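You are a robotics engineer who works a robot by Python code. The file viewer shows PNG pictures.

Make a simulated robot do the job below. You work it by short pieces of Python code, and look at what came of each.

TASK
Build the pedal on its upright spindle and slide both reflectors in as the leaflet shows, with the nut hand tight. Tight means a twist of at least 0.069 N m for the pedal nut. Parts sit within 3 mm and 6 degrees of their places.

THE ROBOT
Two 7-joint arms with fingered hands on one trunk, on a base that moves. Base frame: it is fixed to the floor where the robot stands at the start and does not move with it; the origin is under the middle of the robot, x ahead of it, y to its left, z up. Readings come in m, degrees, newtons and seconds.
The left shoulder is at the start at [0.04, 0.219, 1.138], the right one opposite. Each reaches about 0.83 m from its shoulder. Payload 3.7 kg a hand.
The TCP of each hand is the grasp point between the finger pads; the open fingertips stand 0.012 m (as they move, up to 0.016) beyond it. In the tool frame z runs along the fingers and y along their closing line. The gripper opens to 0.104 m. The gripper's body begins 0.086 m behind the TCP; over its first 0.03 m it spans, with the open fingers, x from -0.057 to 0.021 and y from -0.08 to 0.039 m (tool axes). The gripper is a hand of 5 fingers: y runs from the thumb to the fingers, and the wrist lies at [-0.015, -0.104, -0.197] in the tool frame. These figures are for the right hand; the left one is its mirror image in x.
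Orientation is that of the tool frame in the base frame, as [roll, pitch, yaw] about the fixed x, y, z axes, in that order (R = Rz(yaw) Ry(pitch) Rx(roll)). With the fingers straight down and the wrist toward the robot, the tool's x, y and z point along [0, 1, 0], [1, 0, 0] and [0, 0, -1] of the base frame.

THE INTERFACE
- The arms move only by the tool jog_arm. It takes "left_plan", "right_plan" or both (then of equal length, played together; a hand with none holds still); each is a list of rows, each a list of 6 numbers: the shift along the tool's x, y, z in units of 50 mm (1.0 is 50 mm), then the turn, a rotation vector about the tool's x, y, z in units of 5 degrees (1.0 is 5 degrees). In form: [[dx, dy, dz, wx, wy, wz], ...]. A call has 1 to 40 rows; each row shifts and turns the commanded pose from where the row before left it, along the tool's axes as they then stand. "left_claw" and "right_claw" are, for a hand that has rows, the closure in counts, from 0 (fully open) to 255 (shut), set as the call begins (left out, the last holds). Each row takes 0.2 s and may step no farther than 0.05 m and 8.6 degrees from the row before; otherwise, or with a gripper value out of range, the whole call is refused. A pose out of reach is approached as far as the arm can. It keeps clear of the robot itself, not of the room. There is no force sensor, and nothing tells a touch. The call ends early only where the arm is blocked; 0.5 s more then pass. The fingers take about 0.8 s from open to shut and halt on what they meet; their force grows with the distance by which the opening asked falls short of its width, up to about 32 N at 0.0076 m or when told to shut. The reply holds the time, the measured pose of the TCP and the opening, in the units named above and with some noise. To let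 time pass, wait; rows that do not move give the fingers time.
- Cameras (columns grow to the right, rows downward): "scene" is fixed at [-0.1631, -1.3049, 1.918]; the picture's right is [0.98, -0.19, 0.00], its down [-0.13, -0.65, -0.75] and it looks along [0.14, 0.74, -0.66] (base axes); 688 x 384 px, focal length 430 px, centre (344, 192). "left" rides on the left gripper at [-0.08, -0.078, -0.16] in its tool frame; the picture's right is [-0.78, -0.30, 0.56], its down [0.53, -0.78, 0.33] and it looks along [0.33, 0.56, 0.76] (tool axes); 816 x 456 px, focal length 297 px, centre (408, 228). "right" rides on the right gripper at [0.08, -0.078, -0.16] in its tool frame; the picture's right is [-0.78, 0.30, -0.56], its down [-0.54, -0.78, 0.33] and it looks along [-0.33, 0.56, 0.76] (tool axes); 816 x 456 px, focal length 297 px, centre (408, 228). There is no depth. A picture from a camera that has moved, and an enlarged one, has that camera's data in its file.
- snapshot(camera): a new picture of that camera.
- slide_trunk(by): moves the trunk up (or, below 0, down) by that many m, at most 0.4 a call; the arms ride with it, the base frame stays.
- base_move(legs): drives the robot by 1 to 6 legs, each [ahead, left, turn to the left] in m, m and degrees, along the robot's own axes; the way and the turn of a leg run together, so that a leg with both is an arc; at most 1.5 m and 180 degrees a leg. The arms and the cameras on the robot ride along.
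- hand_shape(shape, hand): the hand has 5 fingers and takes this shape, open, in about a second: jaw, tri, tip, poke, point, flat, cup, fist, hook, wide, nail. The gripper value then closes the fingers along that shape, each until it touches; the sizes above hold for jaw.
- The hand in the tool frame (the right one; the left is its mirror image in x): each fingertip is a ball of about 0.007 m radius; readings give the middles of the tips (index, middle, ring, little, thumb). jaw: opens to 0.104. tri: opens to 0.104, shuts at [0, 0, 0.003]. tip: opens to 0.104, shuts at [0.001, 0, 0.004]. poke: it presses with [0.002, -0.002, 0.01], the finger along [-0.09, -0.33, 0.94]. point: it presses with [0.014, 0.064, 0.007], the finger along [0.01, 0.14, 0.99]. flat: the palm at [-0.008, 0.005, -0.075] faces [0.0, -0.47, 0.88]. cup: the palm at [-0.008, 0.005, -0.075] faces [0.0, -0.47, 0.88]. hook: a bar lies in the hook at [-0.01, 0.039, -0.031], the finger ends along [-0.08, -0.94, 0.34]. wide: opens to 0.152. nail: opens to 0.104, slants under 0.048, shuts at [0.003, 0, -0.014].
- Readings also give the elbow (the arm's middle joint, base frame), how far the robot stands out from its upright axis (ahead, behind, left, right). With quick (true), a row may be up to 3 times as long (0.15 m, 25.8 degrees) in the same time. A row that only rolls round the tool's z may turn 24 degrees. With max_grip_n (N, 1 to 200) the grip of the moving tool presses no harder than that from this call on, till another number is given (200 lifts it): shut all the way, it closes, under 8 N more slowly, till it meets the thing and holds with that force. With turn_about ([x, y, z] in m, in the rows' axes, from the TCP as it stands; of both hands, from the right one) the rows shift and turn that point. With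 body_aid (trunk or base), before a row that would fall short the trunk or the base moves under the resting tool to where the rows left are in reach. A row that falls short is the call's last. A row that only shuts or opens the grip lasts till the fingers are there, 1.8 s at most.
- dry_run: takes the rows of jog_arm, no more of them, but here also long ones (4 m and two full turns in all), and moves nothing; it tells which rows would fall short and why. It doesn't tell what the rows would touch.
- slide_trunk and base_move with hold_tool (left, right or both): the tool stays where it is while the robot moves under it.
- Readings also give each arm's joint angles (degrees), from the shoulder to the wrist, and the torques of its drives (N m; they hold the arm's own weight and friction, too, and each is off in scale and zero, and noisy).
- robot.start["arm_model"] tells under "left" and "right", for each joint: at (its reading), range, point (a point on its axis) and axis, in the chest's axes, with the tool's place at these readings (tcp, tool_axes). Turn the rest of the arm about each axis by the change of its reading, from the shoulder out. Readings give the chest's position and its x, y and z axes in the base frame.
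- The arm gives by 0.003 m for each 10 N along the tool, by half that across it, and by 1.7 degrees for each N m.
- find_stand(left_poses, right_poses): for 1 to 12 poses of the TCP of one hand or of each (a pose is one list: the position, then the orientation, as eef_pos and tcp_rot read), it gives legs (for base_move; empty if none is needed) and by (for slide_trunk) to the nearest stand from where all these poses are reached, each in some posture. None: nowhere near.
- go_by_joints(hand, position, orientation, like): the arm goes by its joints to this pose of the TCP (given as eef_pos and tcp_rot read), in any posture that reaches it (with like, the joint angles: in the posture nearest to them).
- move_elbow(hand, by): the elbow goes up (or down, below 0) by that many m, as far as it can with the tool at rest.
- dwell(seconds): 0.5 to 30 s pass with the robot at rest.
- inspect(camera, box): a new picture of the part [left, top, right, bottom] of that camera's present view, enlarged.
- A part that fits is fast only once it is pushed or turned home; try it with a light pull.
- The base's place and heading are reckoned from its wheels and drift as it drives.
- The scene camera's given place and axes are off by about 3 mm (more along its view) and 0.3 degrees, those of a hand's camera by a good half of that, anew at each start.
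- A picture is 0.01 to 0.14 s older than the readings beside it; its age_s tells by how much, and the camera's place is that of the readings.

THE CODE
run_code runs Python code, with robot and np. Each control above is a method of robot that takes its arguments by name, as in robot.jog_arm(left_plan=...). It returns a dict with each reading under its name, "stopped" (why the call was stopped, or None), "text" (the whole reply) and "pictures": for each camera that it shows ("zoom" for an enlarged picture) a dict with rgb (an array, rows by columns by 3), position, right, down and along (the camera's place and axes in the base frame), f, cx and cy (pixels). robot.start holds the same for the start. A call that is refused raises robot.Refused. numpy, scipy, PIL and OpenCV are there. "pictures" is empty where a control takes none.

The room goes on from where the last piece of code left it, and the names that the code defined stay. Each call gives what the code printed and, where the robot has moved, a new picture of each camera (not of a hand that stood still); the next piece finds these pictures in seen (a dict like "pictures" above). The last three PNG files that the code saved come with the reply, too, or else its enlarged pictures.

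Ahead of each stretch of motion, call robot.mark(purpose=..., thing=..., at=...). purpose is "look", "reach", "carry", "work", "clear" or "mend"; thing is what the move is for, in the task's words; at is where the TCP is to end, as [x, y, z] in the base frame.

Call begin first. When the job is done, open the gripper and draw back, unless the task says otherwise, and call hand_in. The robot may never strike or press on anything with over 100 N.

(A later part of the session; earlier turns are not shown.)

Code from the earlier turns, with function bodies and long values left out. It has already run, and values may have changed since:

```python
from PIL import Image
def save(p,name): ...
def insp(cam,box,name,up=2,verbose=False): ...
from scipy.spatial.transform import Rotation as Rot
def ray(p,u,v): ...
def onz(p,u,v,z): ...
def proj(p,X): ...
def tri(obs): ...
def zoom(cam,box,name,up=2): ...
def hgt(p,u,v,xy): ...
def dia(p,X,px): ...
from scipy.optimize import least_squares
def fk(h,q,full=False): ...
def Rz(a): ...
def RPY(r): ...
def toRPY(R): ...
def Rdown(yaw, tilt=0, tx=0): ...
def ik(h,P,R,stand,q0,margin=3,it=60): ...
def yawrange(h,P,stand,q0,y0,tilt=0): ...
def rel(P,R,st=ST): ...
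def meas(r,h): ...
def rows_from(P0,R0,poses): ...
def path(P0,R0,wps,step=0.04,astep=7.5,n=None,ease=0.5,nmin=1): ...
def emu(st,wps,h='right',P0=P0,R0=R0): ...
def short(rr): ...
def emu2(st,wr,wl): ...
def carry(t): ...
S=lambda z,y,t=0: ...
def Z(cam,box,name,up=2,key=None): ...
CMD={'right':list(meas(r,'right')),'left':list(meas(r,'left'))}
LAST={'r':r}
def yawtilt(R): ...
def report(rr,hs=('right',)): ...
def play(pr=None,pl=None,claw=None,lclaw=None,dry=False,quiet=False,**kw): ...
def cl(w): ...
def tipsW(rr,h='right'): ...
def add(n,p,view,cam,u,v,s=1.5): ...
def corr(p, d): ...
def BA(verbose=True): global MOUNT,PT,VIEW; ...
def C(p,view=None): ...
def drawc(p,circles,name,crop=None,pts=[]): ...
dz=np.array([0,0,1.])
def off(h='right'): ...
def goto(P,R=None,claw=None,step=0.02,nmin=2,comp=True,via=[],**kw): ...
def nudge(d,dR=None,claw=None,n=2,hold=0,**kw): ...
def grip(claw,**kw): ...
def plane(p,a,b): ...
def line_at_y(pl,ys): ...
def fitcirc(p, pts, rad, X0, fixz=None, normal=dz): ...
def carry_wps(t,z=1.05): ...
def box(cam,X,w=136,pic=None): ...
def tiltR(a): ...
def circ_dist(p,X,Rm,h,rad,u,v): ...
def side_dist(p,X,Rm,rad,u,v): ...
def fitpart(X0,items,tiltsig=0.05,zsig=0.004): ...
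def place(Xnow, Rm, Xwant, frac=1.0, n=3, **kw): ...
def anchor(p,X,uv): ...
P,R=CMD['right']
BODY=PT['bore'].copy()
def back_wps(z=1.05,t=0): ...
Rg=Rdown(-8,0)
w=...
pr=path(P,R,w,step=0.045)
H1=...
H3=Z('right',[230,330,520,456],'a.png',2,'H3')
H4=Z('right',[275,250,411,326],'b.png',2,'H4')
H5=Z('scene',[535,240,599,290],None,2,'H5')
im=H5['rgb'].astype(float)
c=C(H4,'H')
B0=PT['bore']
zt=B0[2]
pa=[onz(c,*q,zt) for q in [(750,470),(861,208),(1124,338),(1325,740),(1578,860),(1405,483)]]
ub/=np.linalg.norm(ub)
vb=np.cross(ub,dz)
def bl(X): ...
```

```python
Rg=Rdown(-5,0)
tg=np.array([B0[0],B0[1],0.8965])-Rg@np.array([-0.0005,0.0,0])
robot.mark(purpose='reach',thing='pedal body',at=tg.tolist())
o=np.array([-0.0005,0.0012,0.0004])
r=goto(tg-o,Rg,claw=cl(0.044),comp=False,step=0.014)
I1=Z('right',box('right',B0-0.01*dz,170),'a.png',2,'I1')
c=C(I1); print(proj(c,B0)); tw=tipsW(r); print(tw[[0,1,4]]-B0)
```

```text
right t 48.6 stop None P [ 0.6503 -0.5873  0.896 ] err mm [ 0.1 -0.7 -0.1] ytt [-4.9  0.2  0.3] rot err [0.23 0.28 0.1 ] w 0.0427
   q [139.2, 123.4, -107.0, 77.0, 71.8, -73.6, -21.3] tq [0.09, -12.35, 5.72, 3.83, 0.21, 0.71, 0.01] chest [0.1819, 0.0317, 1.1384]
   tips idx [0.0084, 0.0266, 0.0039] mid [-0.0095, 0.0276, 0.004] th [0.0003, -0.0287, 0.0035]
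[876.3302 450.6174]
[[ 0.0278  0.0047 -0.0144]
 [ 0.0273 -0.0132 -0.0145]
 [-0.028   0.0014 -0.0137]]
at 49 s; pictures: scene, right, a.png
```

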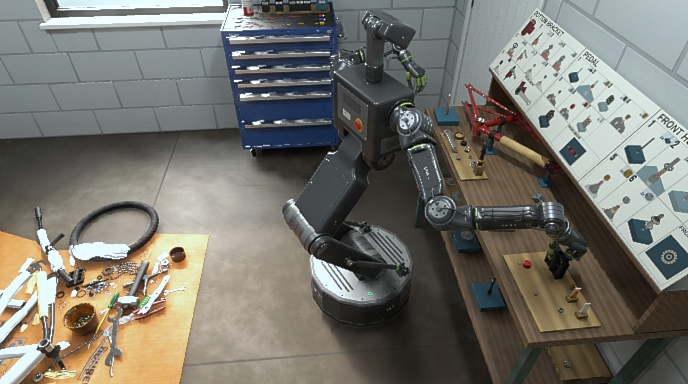

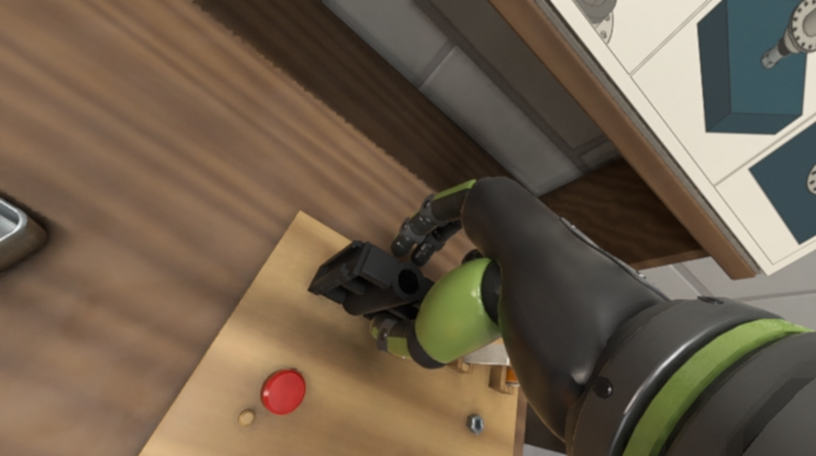

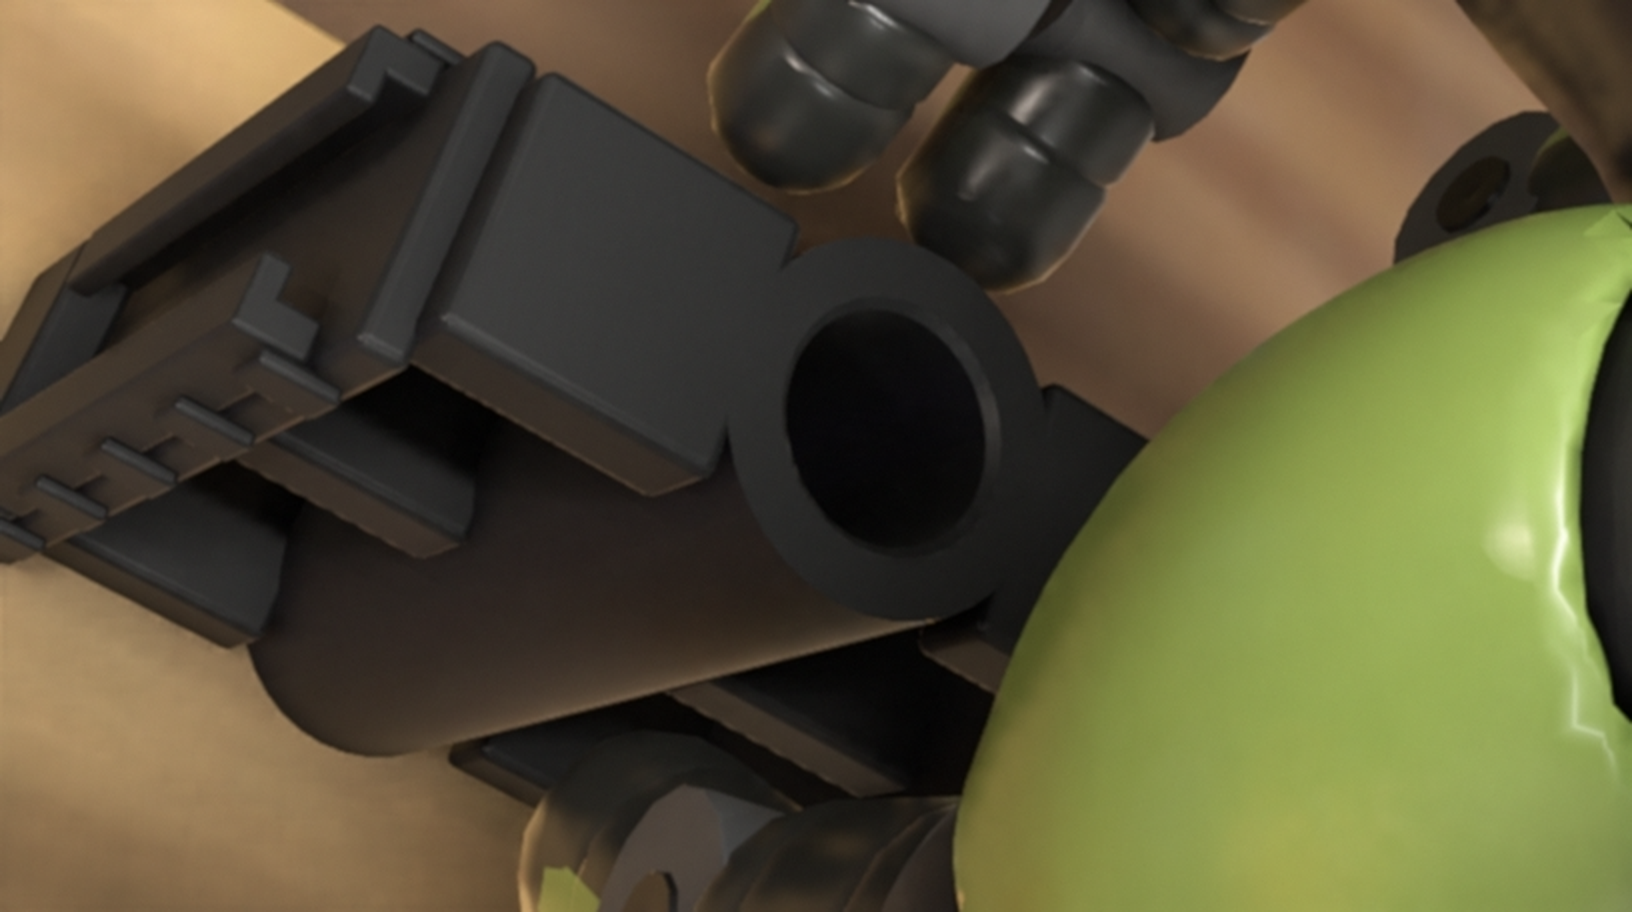

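```python
P,R=meas(r,'right'); bb=onz(c,888,428,B0[2]); e=R.T@(bb-P); print('bore in tool',e*1000)
d=R@np.array([e[0]+0.0005,e[1]-0.0012,0]); print(d*1000)
if np.linalg.norm(d)>0.0012: r=nudge(d,n=1)
r=grip(255,max_grip_n=15)
I2=Z('right',box('right',B0-0.02*dz,200),'a.png',2,'I2')
robot.mark(purpose='carry',thing='pedal body',at=[0.643,0.335,0.935])
P,R=CMD['right']
r=play([(P+dz*z,R) for z in (0.003,0.009,0.018,0.03,0.04)])
I3=Z('right',box('right',B0+0.02*dz,200),'b.png',2,'I3')
```

```text
bore in tool [  1.0867   1.0486 -10.3671]
[-0.0154  1.5938  0.0063]
right t 49.3 stop None P [ 0.6504 -0.5849  0.8964] err mm [0.2 0.1 0.3] ytt [-5.   0.3  0.3] rot err [0.33 0.27 0.  ] w 0.0445
   q [140.7, 123.9, -107.4, 77.4, 70.7, -74.3, -21.3] tq [-0.27, -12.78, 5.31, 3.31, 0.2, 0.77, -0.06] chest [0.1816, 0.0317, 1.1386]
   tips idx [0.0083, 0.0285, 0.004] mid [-0.0088, 0.0291, 0.0045] th [-0.0005, -0.0296, 0.0031]
right t 50.8 stop None P [ 0.6507 -0.5849  0.8968] err mm [0.5 0.1 0.7] ytt [-4.9  0.2  0.3] rot err [0.23 0.28 0.1 ] w 0.0186
   q [140.6, 123.9, -107.3, 77.4, 70.7, -74.3, -21.3] tq [-0.11, -13.07, 5.32, 3.41, 0.15, 0.54, -0.03] chest [0.1816, 0.0317, 1.1385]
   tips idx [0.0093, 0.0138, 0.0048] mid [-0.0083, 0.0158, 0.0037] th [0.0003, -0.021, 0.0024]
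right t 52.2 stop None P [ 0.6503 -0.584   0.9344] err mm [ 0.1  1.  -1.7] ytt [-5.   0.2  0.3] rot err [0.23 0.28 0.  ] w 0.0173
   q [138.2, 121.1, -102.0, 78.3, 71.5, -78.8, -19.4] tq [-0.11, -13.56, 5.72, 3.26, 0.28, 0.75, -0.03] chest [0.1816, 0.0316, 1.1385]
   tips idx [0.0089, 0.0144, 0.0026] mid [-0.009, 0.0127, 0.003] th [-0.0008, -0.0175, 0.0033]
at 52 s; pictures: scene, right, a.png, b.png
```

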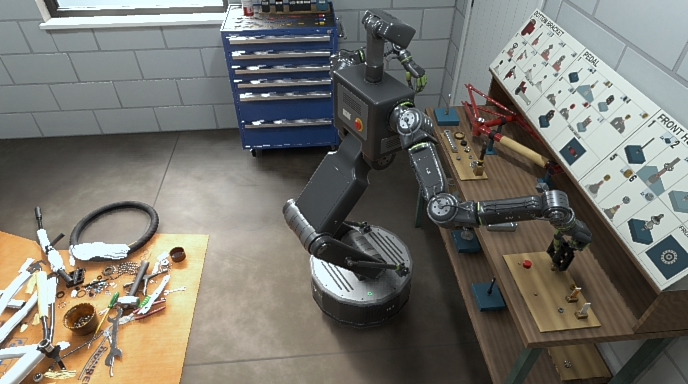

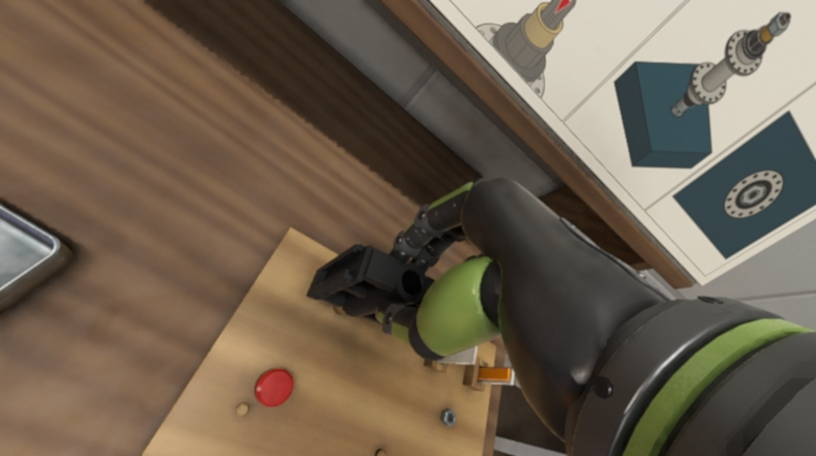

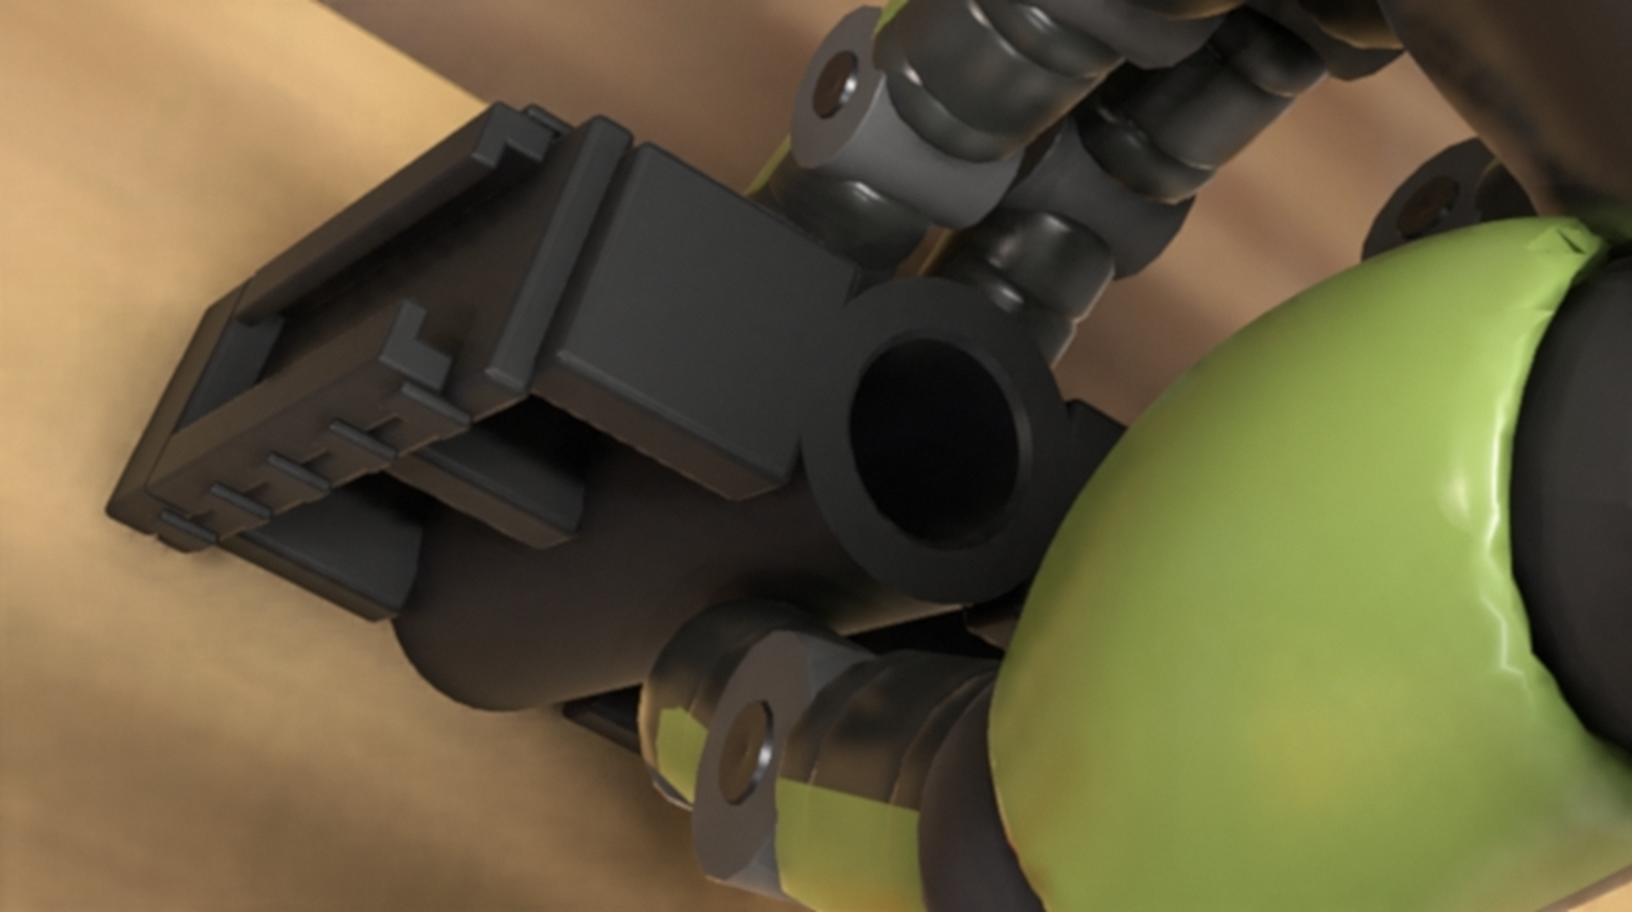

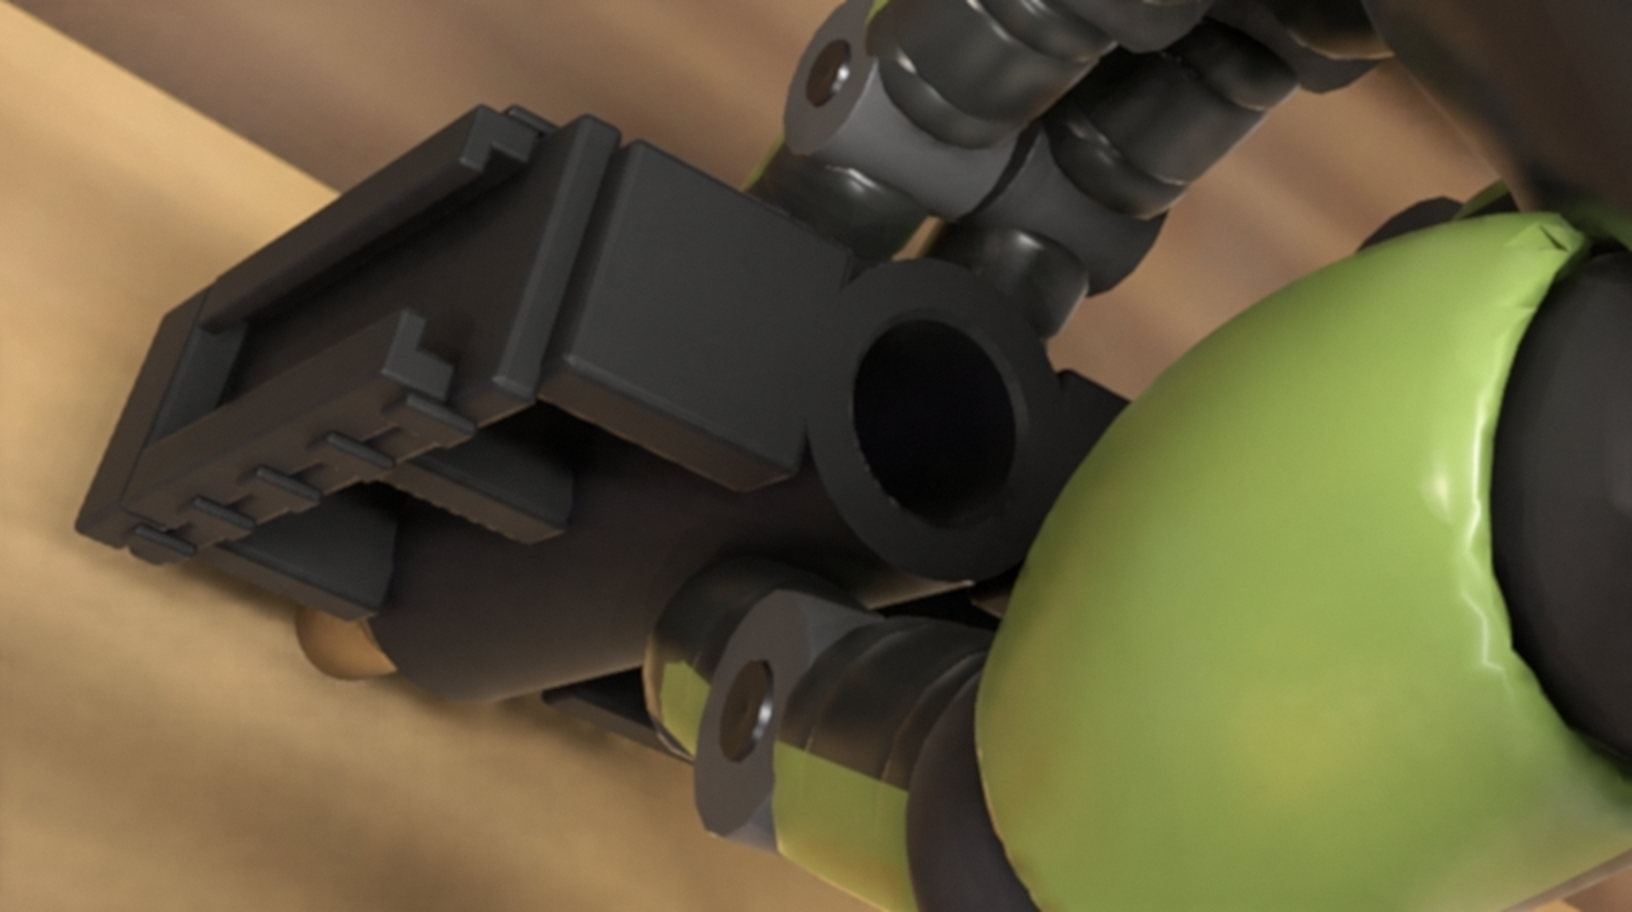

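```python
Rs=Rdown(-10,0); SPT=PT['sptop'].copy()
hov=np.array([SPT[0],SPT[1],1.040])
w=[((0.655,-0.52,1.01),Rdown(-8)),((0.685,-0.30,1.08),Rdown(-8)),((0.69,-0.10,1.09),Rdown(-2)),((0.67,0.1,1.09),Rdown(0)),(hov+[0.003,-0.05,0.03],Rs),(hov,Rs)]
pr=path(*CMD['right'],w,step=0.04)
if play(pr+[(hov-0.11*dz,Rs)],dry=True):
    r=play(pr)
    J1=Z('right',box('right',hov-0.035*dz,230),'a.png',2,'J1')
    J2=Z('left',box('left',SPT+0.03*dz,300),'b.png',2,'J2')
def bright(p,name,k=140,g=0.7):
    im=p['rgb'].astype(float); Image.fromarray(np.clip(255*(im/k)**g,0,255).astype(np.uint8)).save(name)
bright(J1,'a.png',190); bright(J2,'b.png',190)
```

```text
dry: every row is in reach
right t 58.6 stop None P [0.6444 0.3357 1.04  ] err mm [1.2 0.9 0. ] ytt [-9.9  0.  -0.1] rot err [-0.02 -0.1   0.1 ] w 0.0164
   q [107.6, -15.6, -95.9, 56.3, 73.3, -97.5, 99.2] tq [15.79, 3.32, 4.5, -1.94, -0.82, -0.08, -0.03] chest [0.1832, 0.035, 1.1385]
   tips idx [0.0089, 0.0127, 0.0034] mid [-0.009, 0.0127, 0.003] th [-0.0008, -0.0175, 0.0033]
at 59 s; pictures: scene, right, a.png, b.png
```

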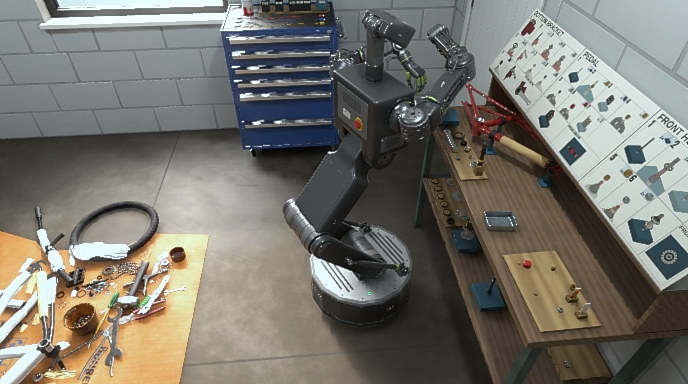

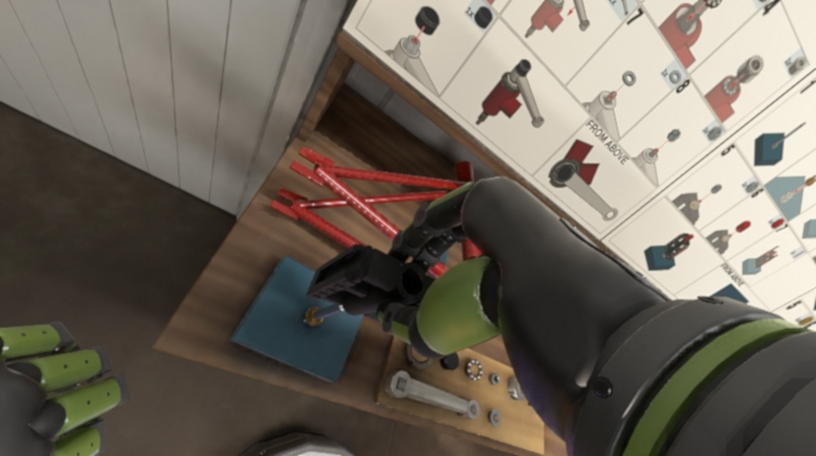

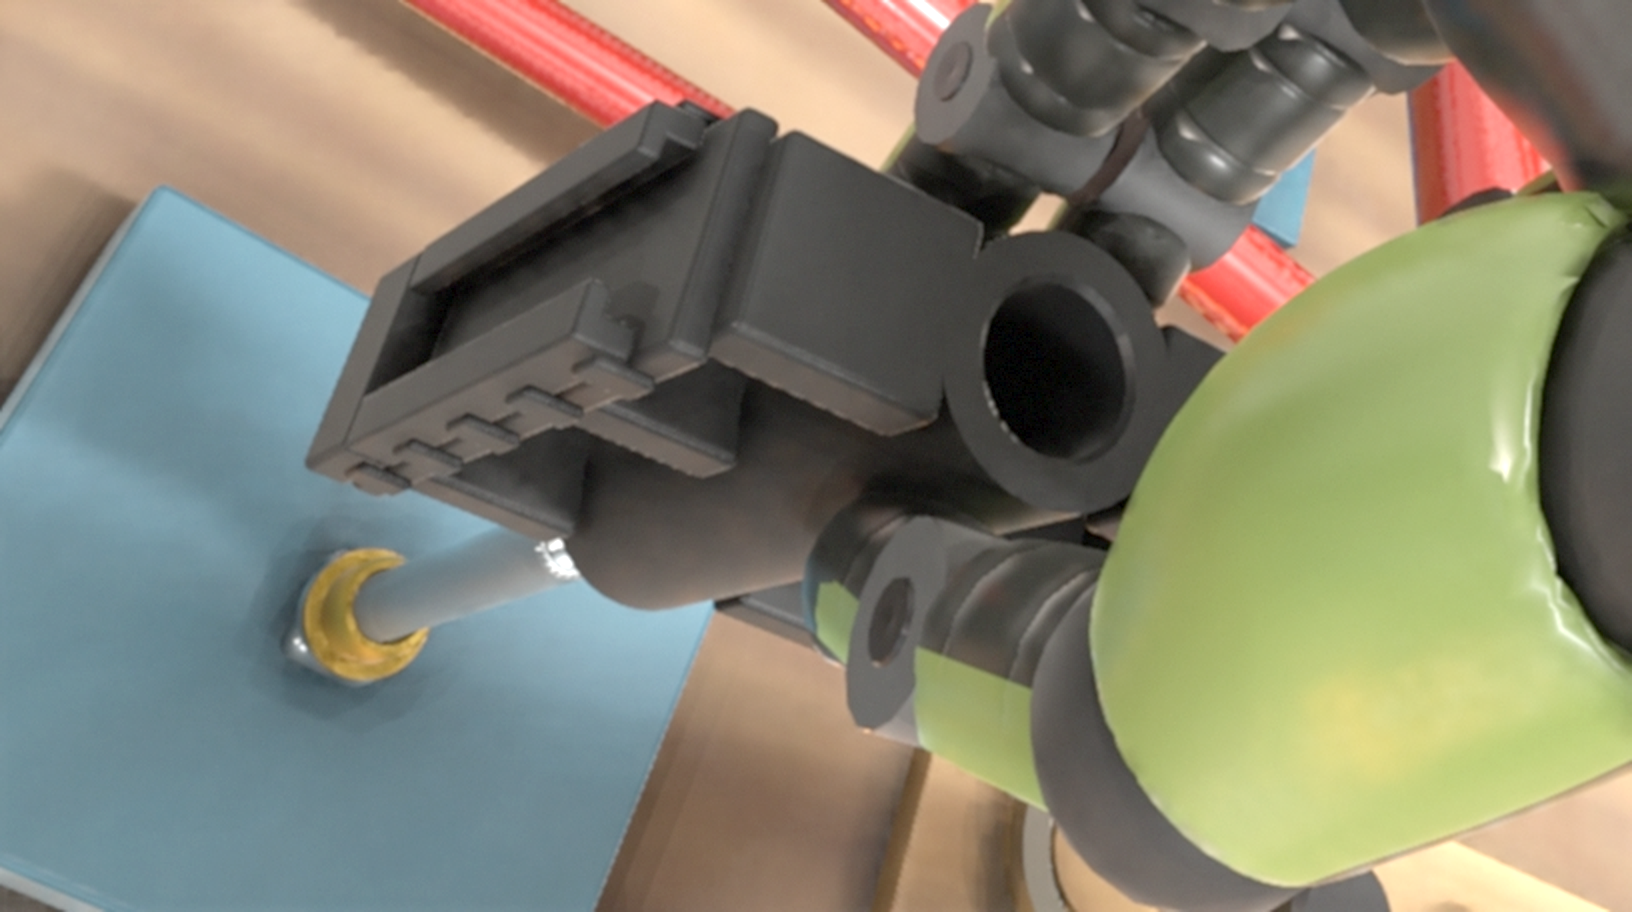

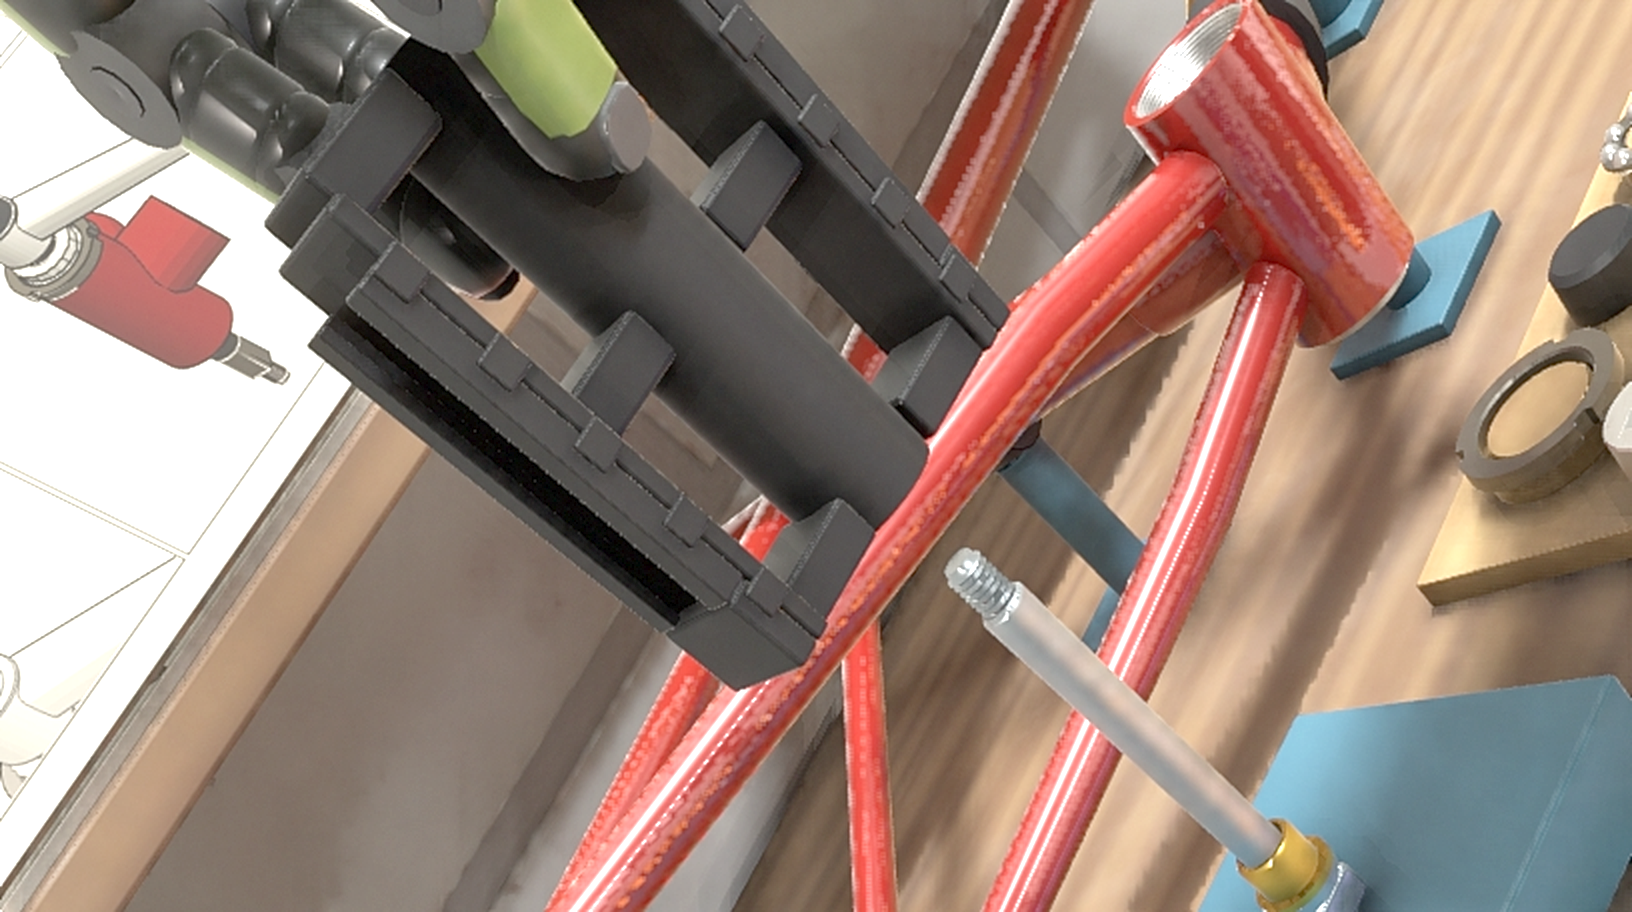

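```python
c=C(H4,'H')
for dzz in (0.076,0.078,0.08): print(dzz,[bl(onz(c,*q,zt-dzz)) for q in [(245,632),(370,370),(750,858)]])
def fitrigid(X0,R0,items,verbose=True):
    def f(x):
        X=x[:3]; Rm=Rot.from_rotvec(x[3:6]).as_matrix()@R0; out=[]
        for it in items:
            p=it[0]
            if it[1]=='m':
                for m,uv in it[2]: out+=list(proj(p,X+Rm@(np.array(m)/1000))-uv)
            elif it[1]=='s': out+=[side_dist(p,X,Rm,it[2],*q) for q in it[3]]
            elif it[1]=='c': out+=[circ_dist(p,X,Rm,it[2],it[3],*q) for q in it[4]]
        return np.r_[out,(X-X0)/0.01,x[3:6]/0.2]
    s=least_squares(f,np.r_[X0,0,0,0],x_scale=[.001]*3+[.01]*3,loss='soft_l1',f_scale=3)
    if verbose: print('res',np.round(s.fun[:-6],1))
    return s.x[:3],Rot.from_rotvec(s.x[3:6]).as_matrix()@R0
def bodyR(b):  # columns u,v,z ; v = u x z (left-handed like bl())
    u=np.array([np.cos(np.radians(b)),np.sin(np.radians(b)),0]); return np.stack([u,np.cross(u,dz),dz],1)
def tiltof(Rm):
    a=Rm[:,2]; w=np.cross(dz,a); return Rot.from_rotvec(w/max(np.linalg.norm(w),1e-9)*np.arcsin(np.linalg.norm(w))).as_matrix()
COL=PT['collar'].copy()
cR=anchor(C(J1),COL+0.002*dz,(367,615)); cL=anchor(C(J2),SPT,(957,562))
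zb_=-78
itR=[((0,0,0),(1060,370)),((30.5,-8.9,0),(736,325)),((30.4,8.8,0),(797,133)),((33.8,-11.1,-4),(672,345)),((33.8,10.7,-4),(748,110)),((39.2,-11.1,-12),(574,335)),((39.3,-6.3,-12),(590,279)),((39.1,11.4,-12),(656,100)),((39.2,6.6,-12),(639,150)),((39.2,-11.1,zb_),(306,465)),((39.2,11,zb_),(384,275))]
itL=[((39.2,-11.1,-12),(346,298)),((39.2,11.2,-12),(310,345)),((33.8,-11.1,-4),(337,195)),((33.8,11,-4),(281,270)),((39.2,-11.1,zb_),(803,665)),((39.2,11,zb_),(737,689)),((39.2,-11.1,-70),(731,602)),((39.2,11,-70),(667,634))]
X,Rm=fitrigid(hov+0.01*dz,bodyR(80),[(cR,'m',itR),(cL,'m',itL),(cL,'s',0.0124,[(660,172),(900,415)])])
Xb=X-0.08*Rm[:,2]; print('top',(X-SPT)*1000,'bottom',(Xb-SPT)*1000,'axis',Rm[:,2],'bearing',np.degrees(np.arctan2(Rm[1,0],Rm[0,0])))
drawc(cL,[(Xb,0.0124,Rm),(X,0.0124,Rm),(SPT,0.003),(COL+0.002*dz,0.0098)],'b.png')
drawc(cR,[(Xb,0.0124,Rm),(X,0.0124,Rm),(SPT-0.0115*dz,0.005),(COL+0.002*dz,0.0098)],'a.png')
```

```text
0.076 [array([ 39.8, -11.9, -76. ]), array([ 39.9,   9.6, -76. ]), array([ -3.1, -12.6, -76. ])]
0.078 [array([ 39.4, -11.4, -78. ]), array([ 39.5,  10.2, -78. ]), array([ -3.7, -12.1, -78. ])]
0.08 [array([ 39.1, -11. , -80. ]), array([ 39.2,  10.8, -80. ]), array([ -4.4, -11.7, -80. ])]
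anchor shift mm [ 0.14 -0.99  0.3 ]
anchor shift mm [ 0.38  0.67 -0.33]
res [ -1.1   0.9   3.   -1.5   2.8   0.9   0.5  -2.7   1.4   0.3  -2.6   0.9  -0.7   3.9   0.5   2.7  -0.5  -0.5   0.3  -0.4   1.    1.7  11.6  -5.3  -1.    5.3
 -20.2  12.7 -10.2   1.7 -14.1  -5.7 -12.8  -3.   13.9  19.9  14.4  17.3  -0.2   2.3]
top [ 1.32   -1.0309 96.1964] bottom [ 0.6183  1.7277 16.2471] axis [ 0.0088 -0.0345  0.9994] bearing 85.49324741572298
at 59 s; pictures: b.png, a.png
```

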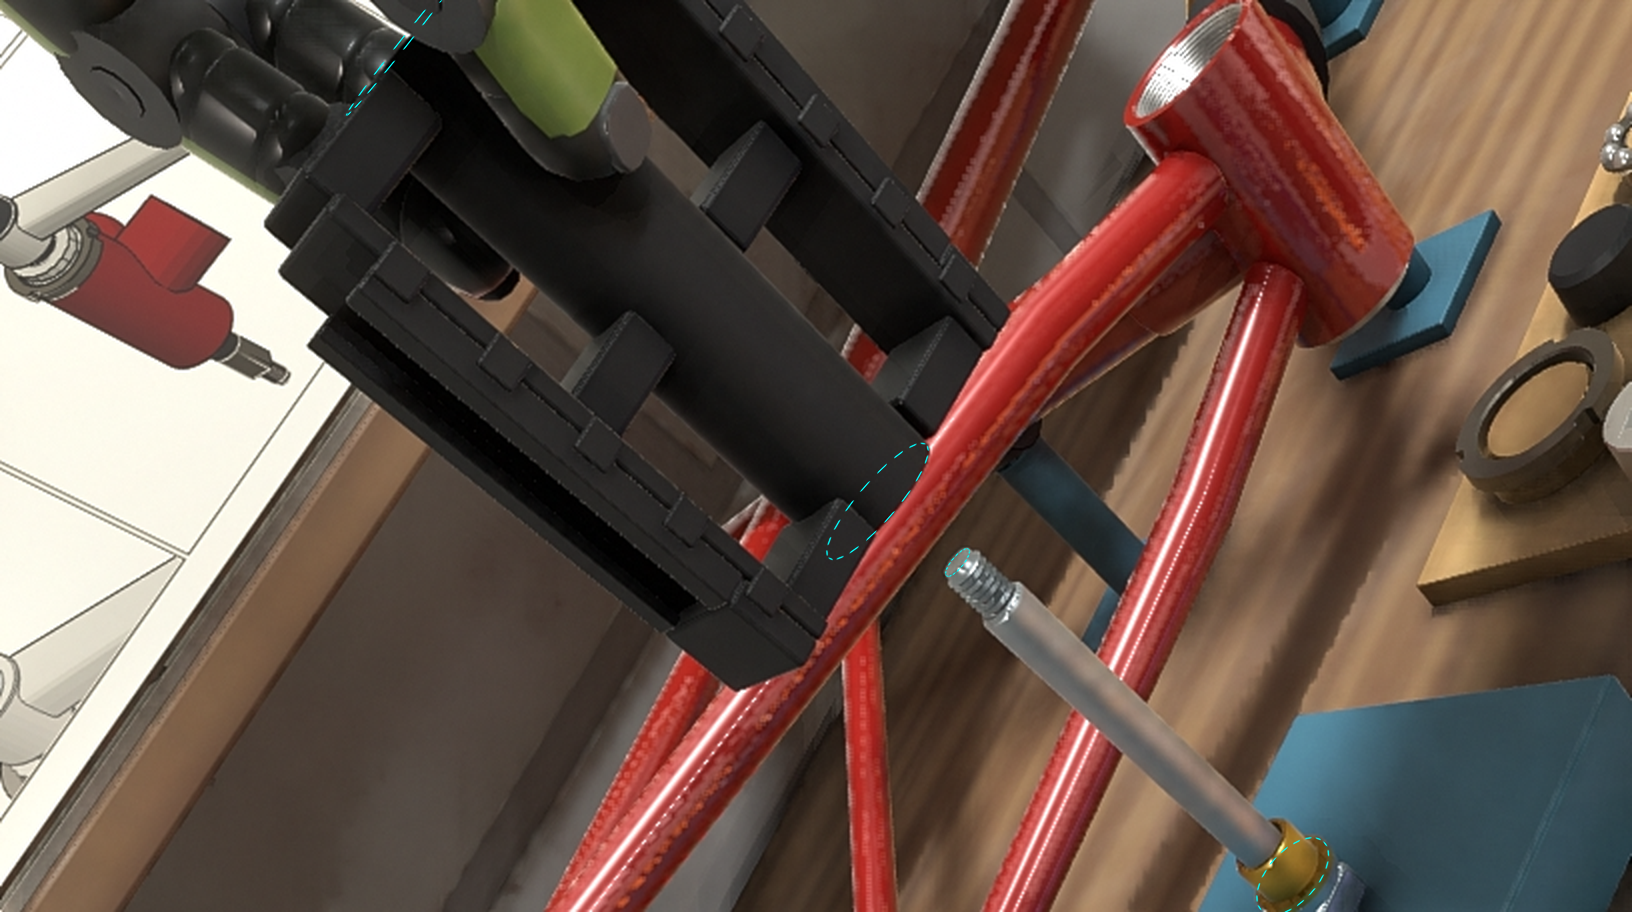

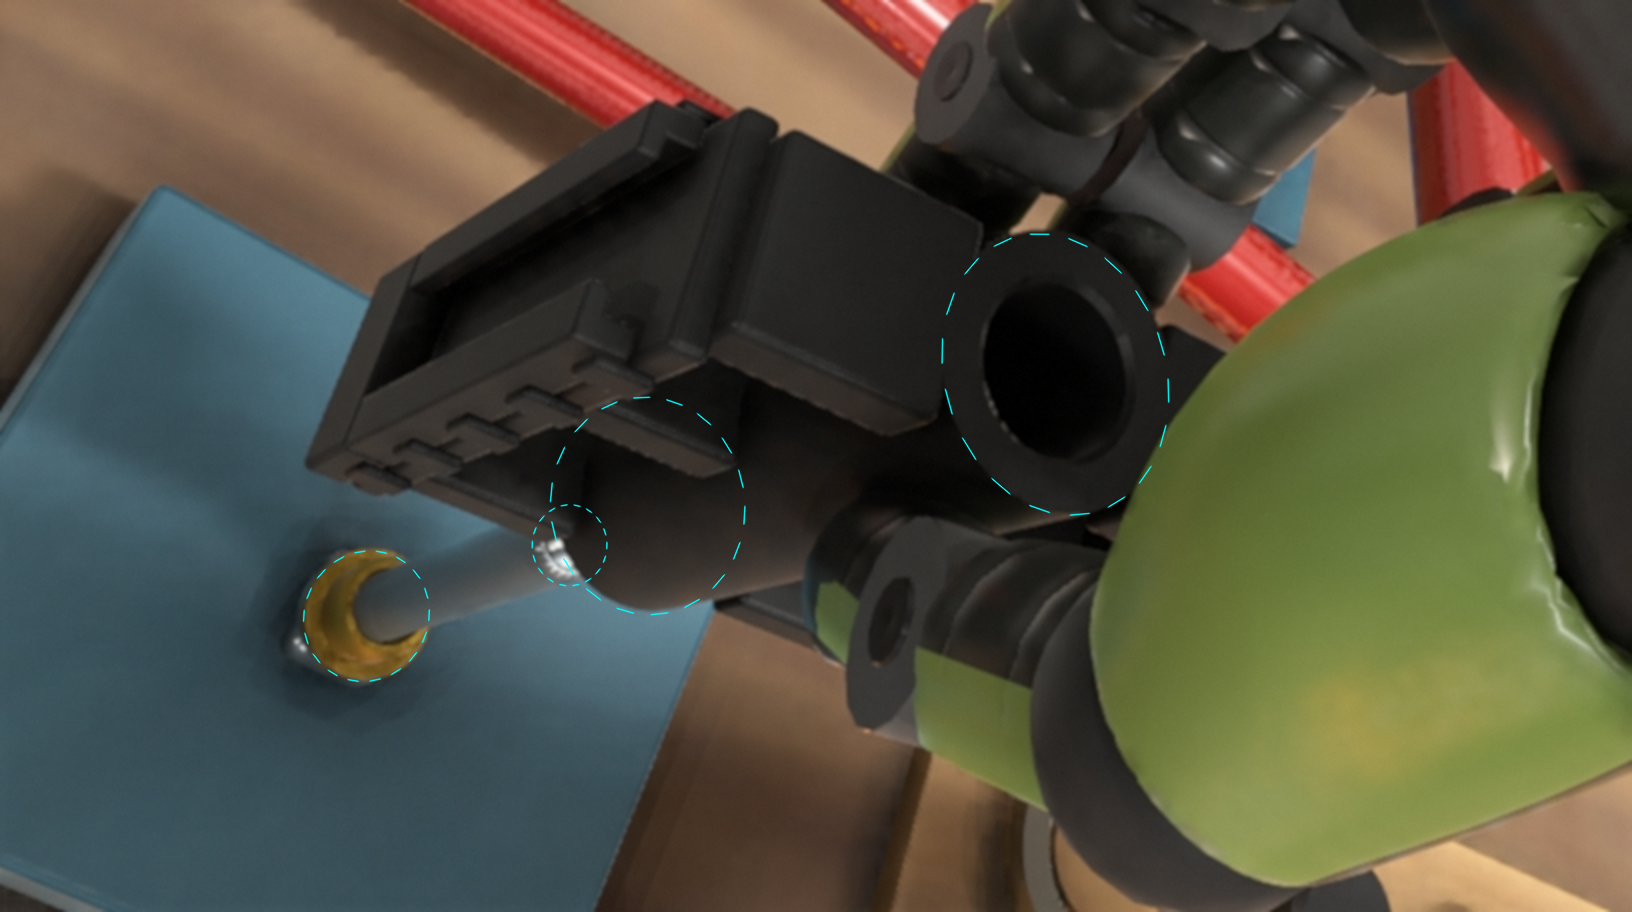

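```python
zb_=-80
itR[-2:]=[((39.2,-11.1,zb_),(306,465)),((39.2,11,zb_),(384,275))]
itL=[((39.2,-11.1,-12),(346,298)),((39.2,11.2,-12),(310,345)),((33.8,11,-4),(281,270)),((39.2,-11.1,zb_),(803,665)),((39.2,11,zb_),(737,689)),((39.2,-11.1,-68),(731,602)),((39.2,11,-68),(667,634))]
X,Rm=fitrigid(hov+0.01*dz,bodyR(80),[(cR,'m',itR),(cL,'m',itL),(cL,'s',0.0124,[(660,172),(900,415)])])
Xb=X-0.08*Rm[:,2]; print('top',(X-SPT)*1000,'bottom',(Xb-SPT)*1000,'axis',Rm[:,2],'bearing',np.degrees(np.arctan2(Rm[1,0],Rm[0,0])))
print('block bearing',np.degrees(np.arctan2(*(PT['blk4']-PT['blk3'])[[1,0]])),np.degrees(np.arctan2(*(PT['blk1']-PT['blk2'])[[1,0]])))
```

```text
res [  0.5   0.6   1.4  -1.5   2.4   0.2  -1.   -2.8   1.2  -0.5  -3.3   0.7  -1.2   3.5   1.    1.9  -0.2  -1.2   1.3   0.7   1.9   3.9  10.3  -5.6  -3.2   3.9
 -13.2   0.1  -3.6   0.5  -3.2   1.9   2.3   7.8   2.4   5.3  -0.6   0.6]
top [ 1.16   -0.8227 96.7943] bottom [ 0.965   1.0803 16.8172] axis [ 0.0024 -0.0238  0.9997] bearing 85.4308677474103
block bearing 79.96456887438849 79.87169919635468
at 59 s; pictures: none, as the robot has not moved
```

```python
def pose_for(Xnow,dR,Xwant):
    P,R=CMD['right']; Pm,_=meas(LAST['r'],'right')
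    return P+(np.array(Xwant)+dR@(Pm-Xnow)-Pm),dR@R
dR=Rz(-5.4)@tiltof(Rm).T
P1,R1=pose_for(Xb,dR,SPT+0.004*dz)
P2=P1-dz*(SPT[2]+0.004-0.880)
pr=path(*CMD['right'],[(P1,R1)],n=3)+path(P1,R1,[(P2,R1)],n=7)
if play(pr+[(P2-0.018*dz,R1)],dry=True):
    r=play(pr)
    K1=Z('right',box('right',SPT-0.03*dz,230),None,2,'K1')
    K2=Z('left',box('left',SPT-0.048*dz,270),None,2,'K2')
    bright(K1,'a.png',190); bright(K2,'b.png',190)
```

```text
dry: every row is in reach
right t 61.0 stop None P [0.6408 0.337  0.9476] err mm [-1.5  1.7  0.5] ytt [-15.29  -1.6   -0.3 ] rot err [-0.25  0.15  0.1 ] w 0.0164
   q [95.1, -18.7, -96.7, 53.5, 63.6, -98.6, 105.8] tq [16.08, 0.76, 4.34, -0.96, -0.76, -0.15, -0.04] chest [0.1832, 0.0352, 1.1382]
   tips idx [0.0089, 0.0127, 0.0034] mid [-0.009, 0.0127, 0.003] th [0.0005, -0.018, 0.0031]
at 61 s; pictures: scene, right, a.png, b.png
```

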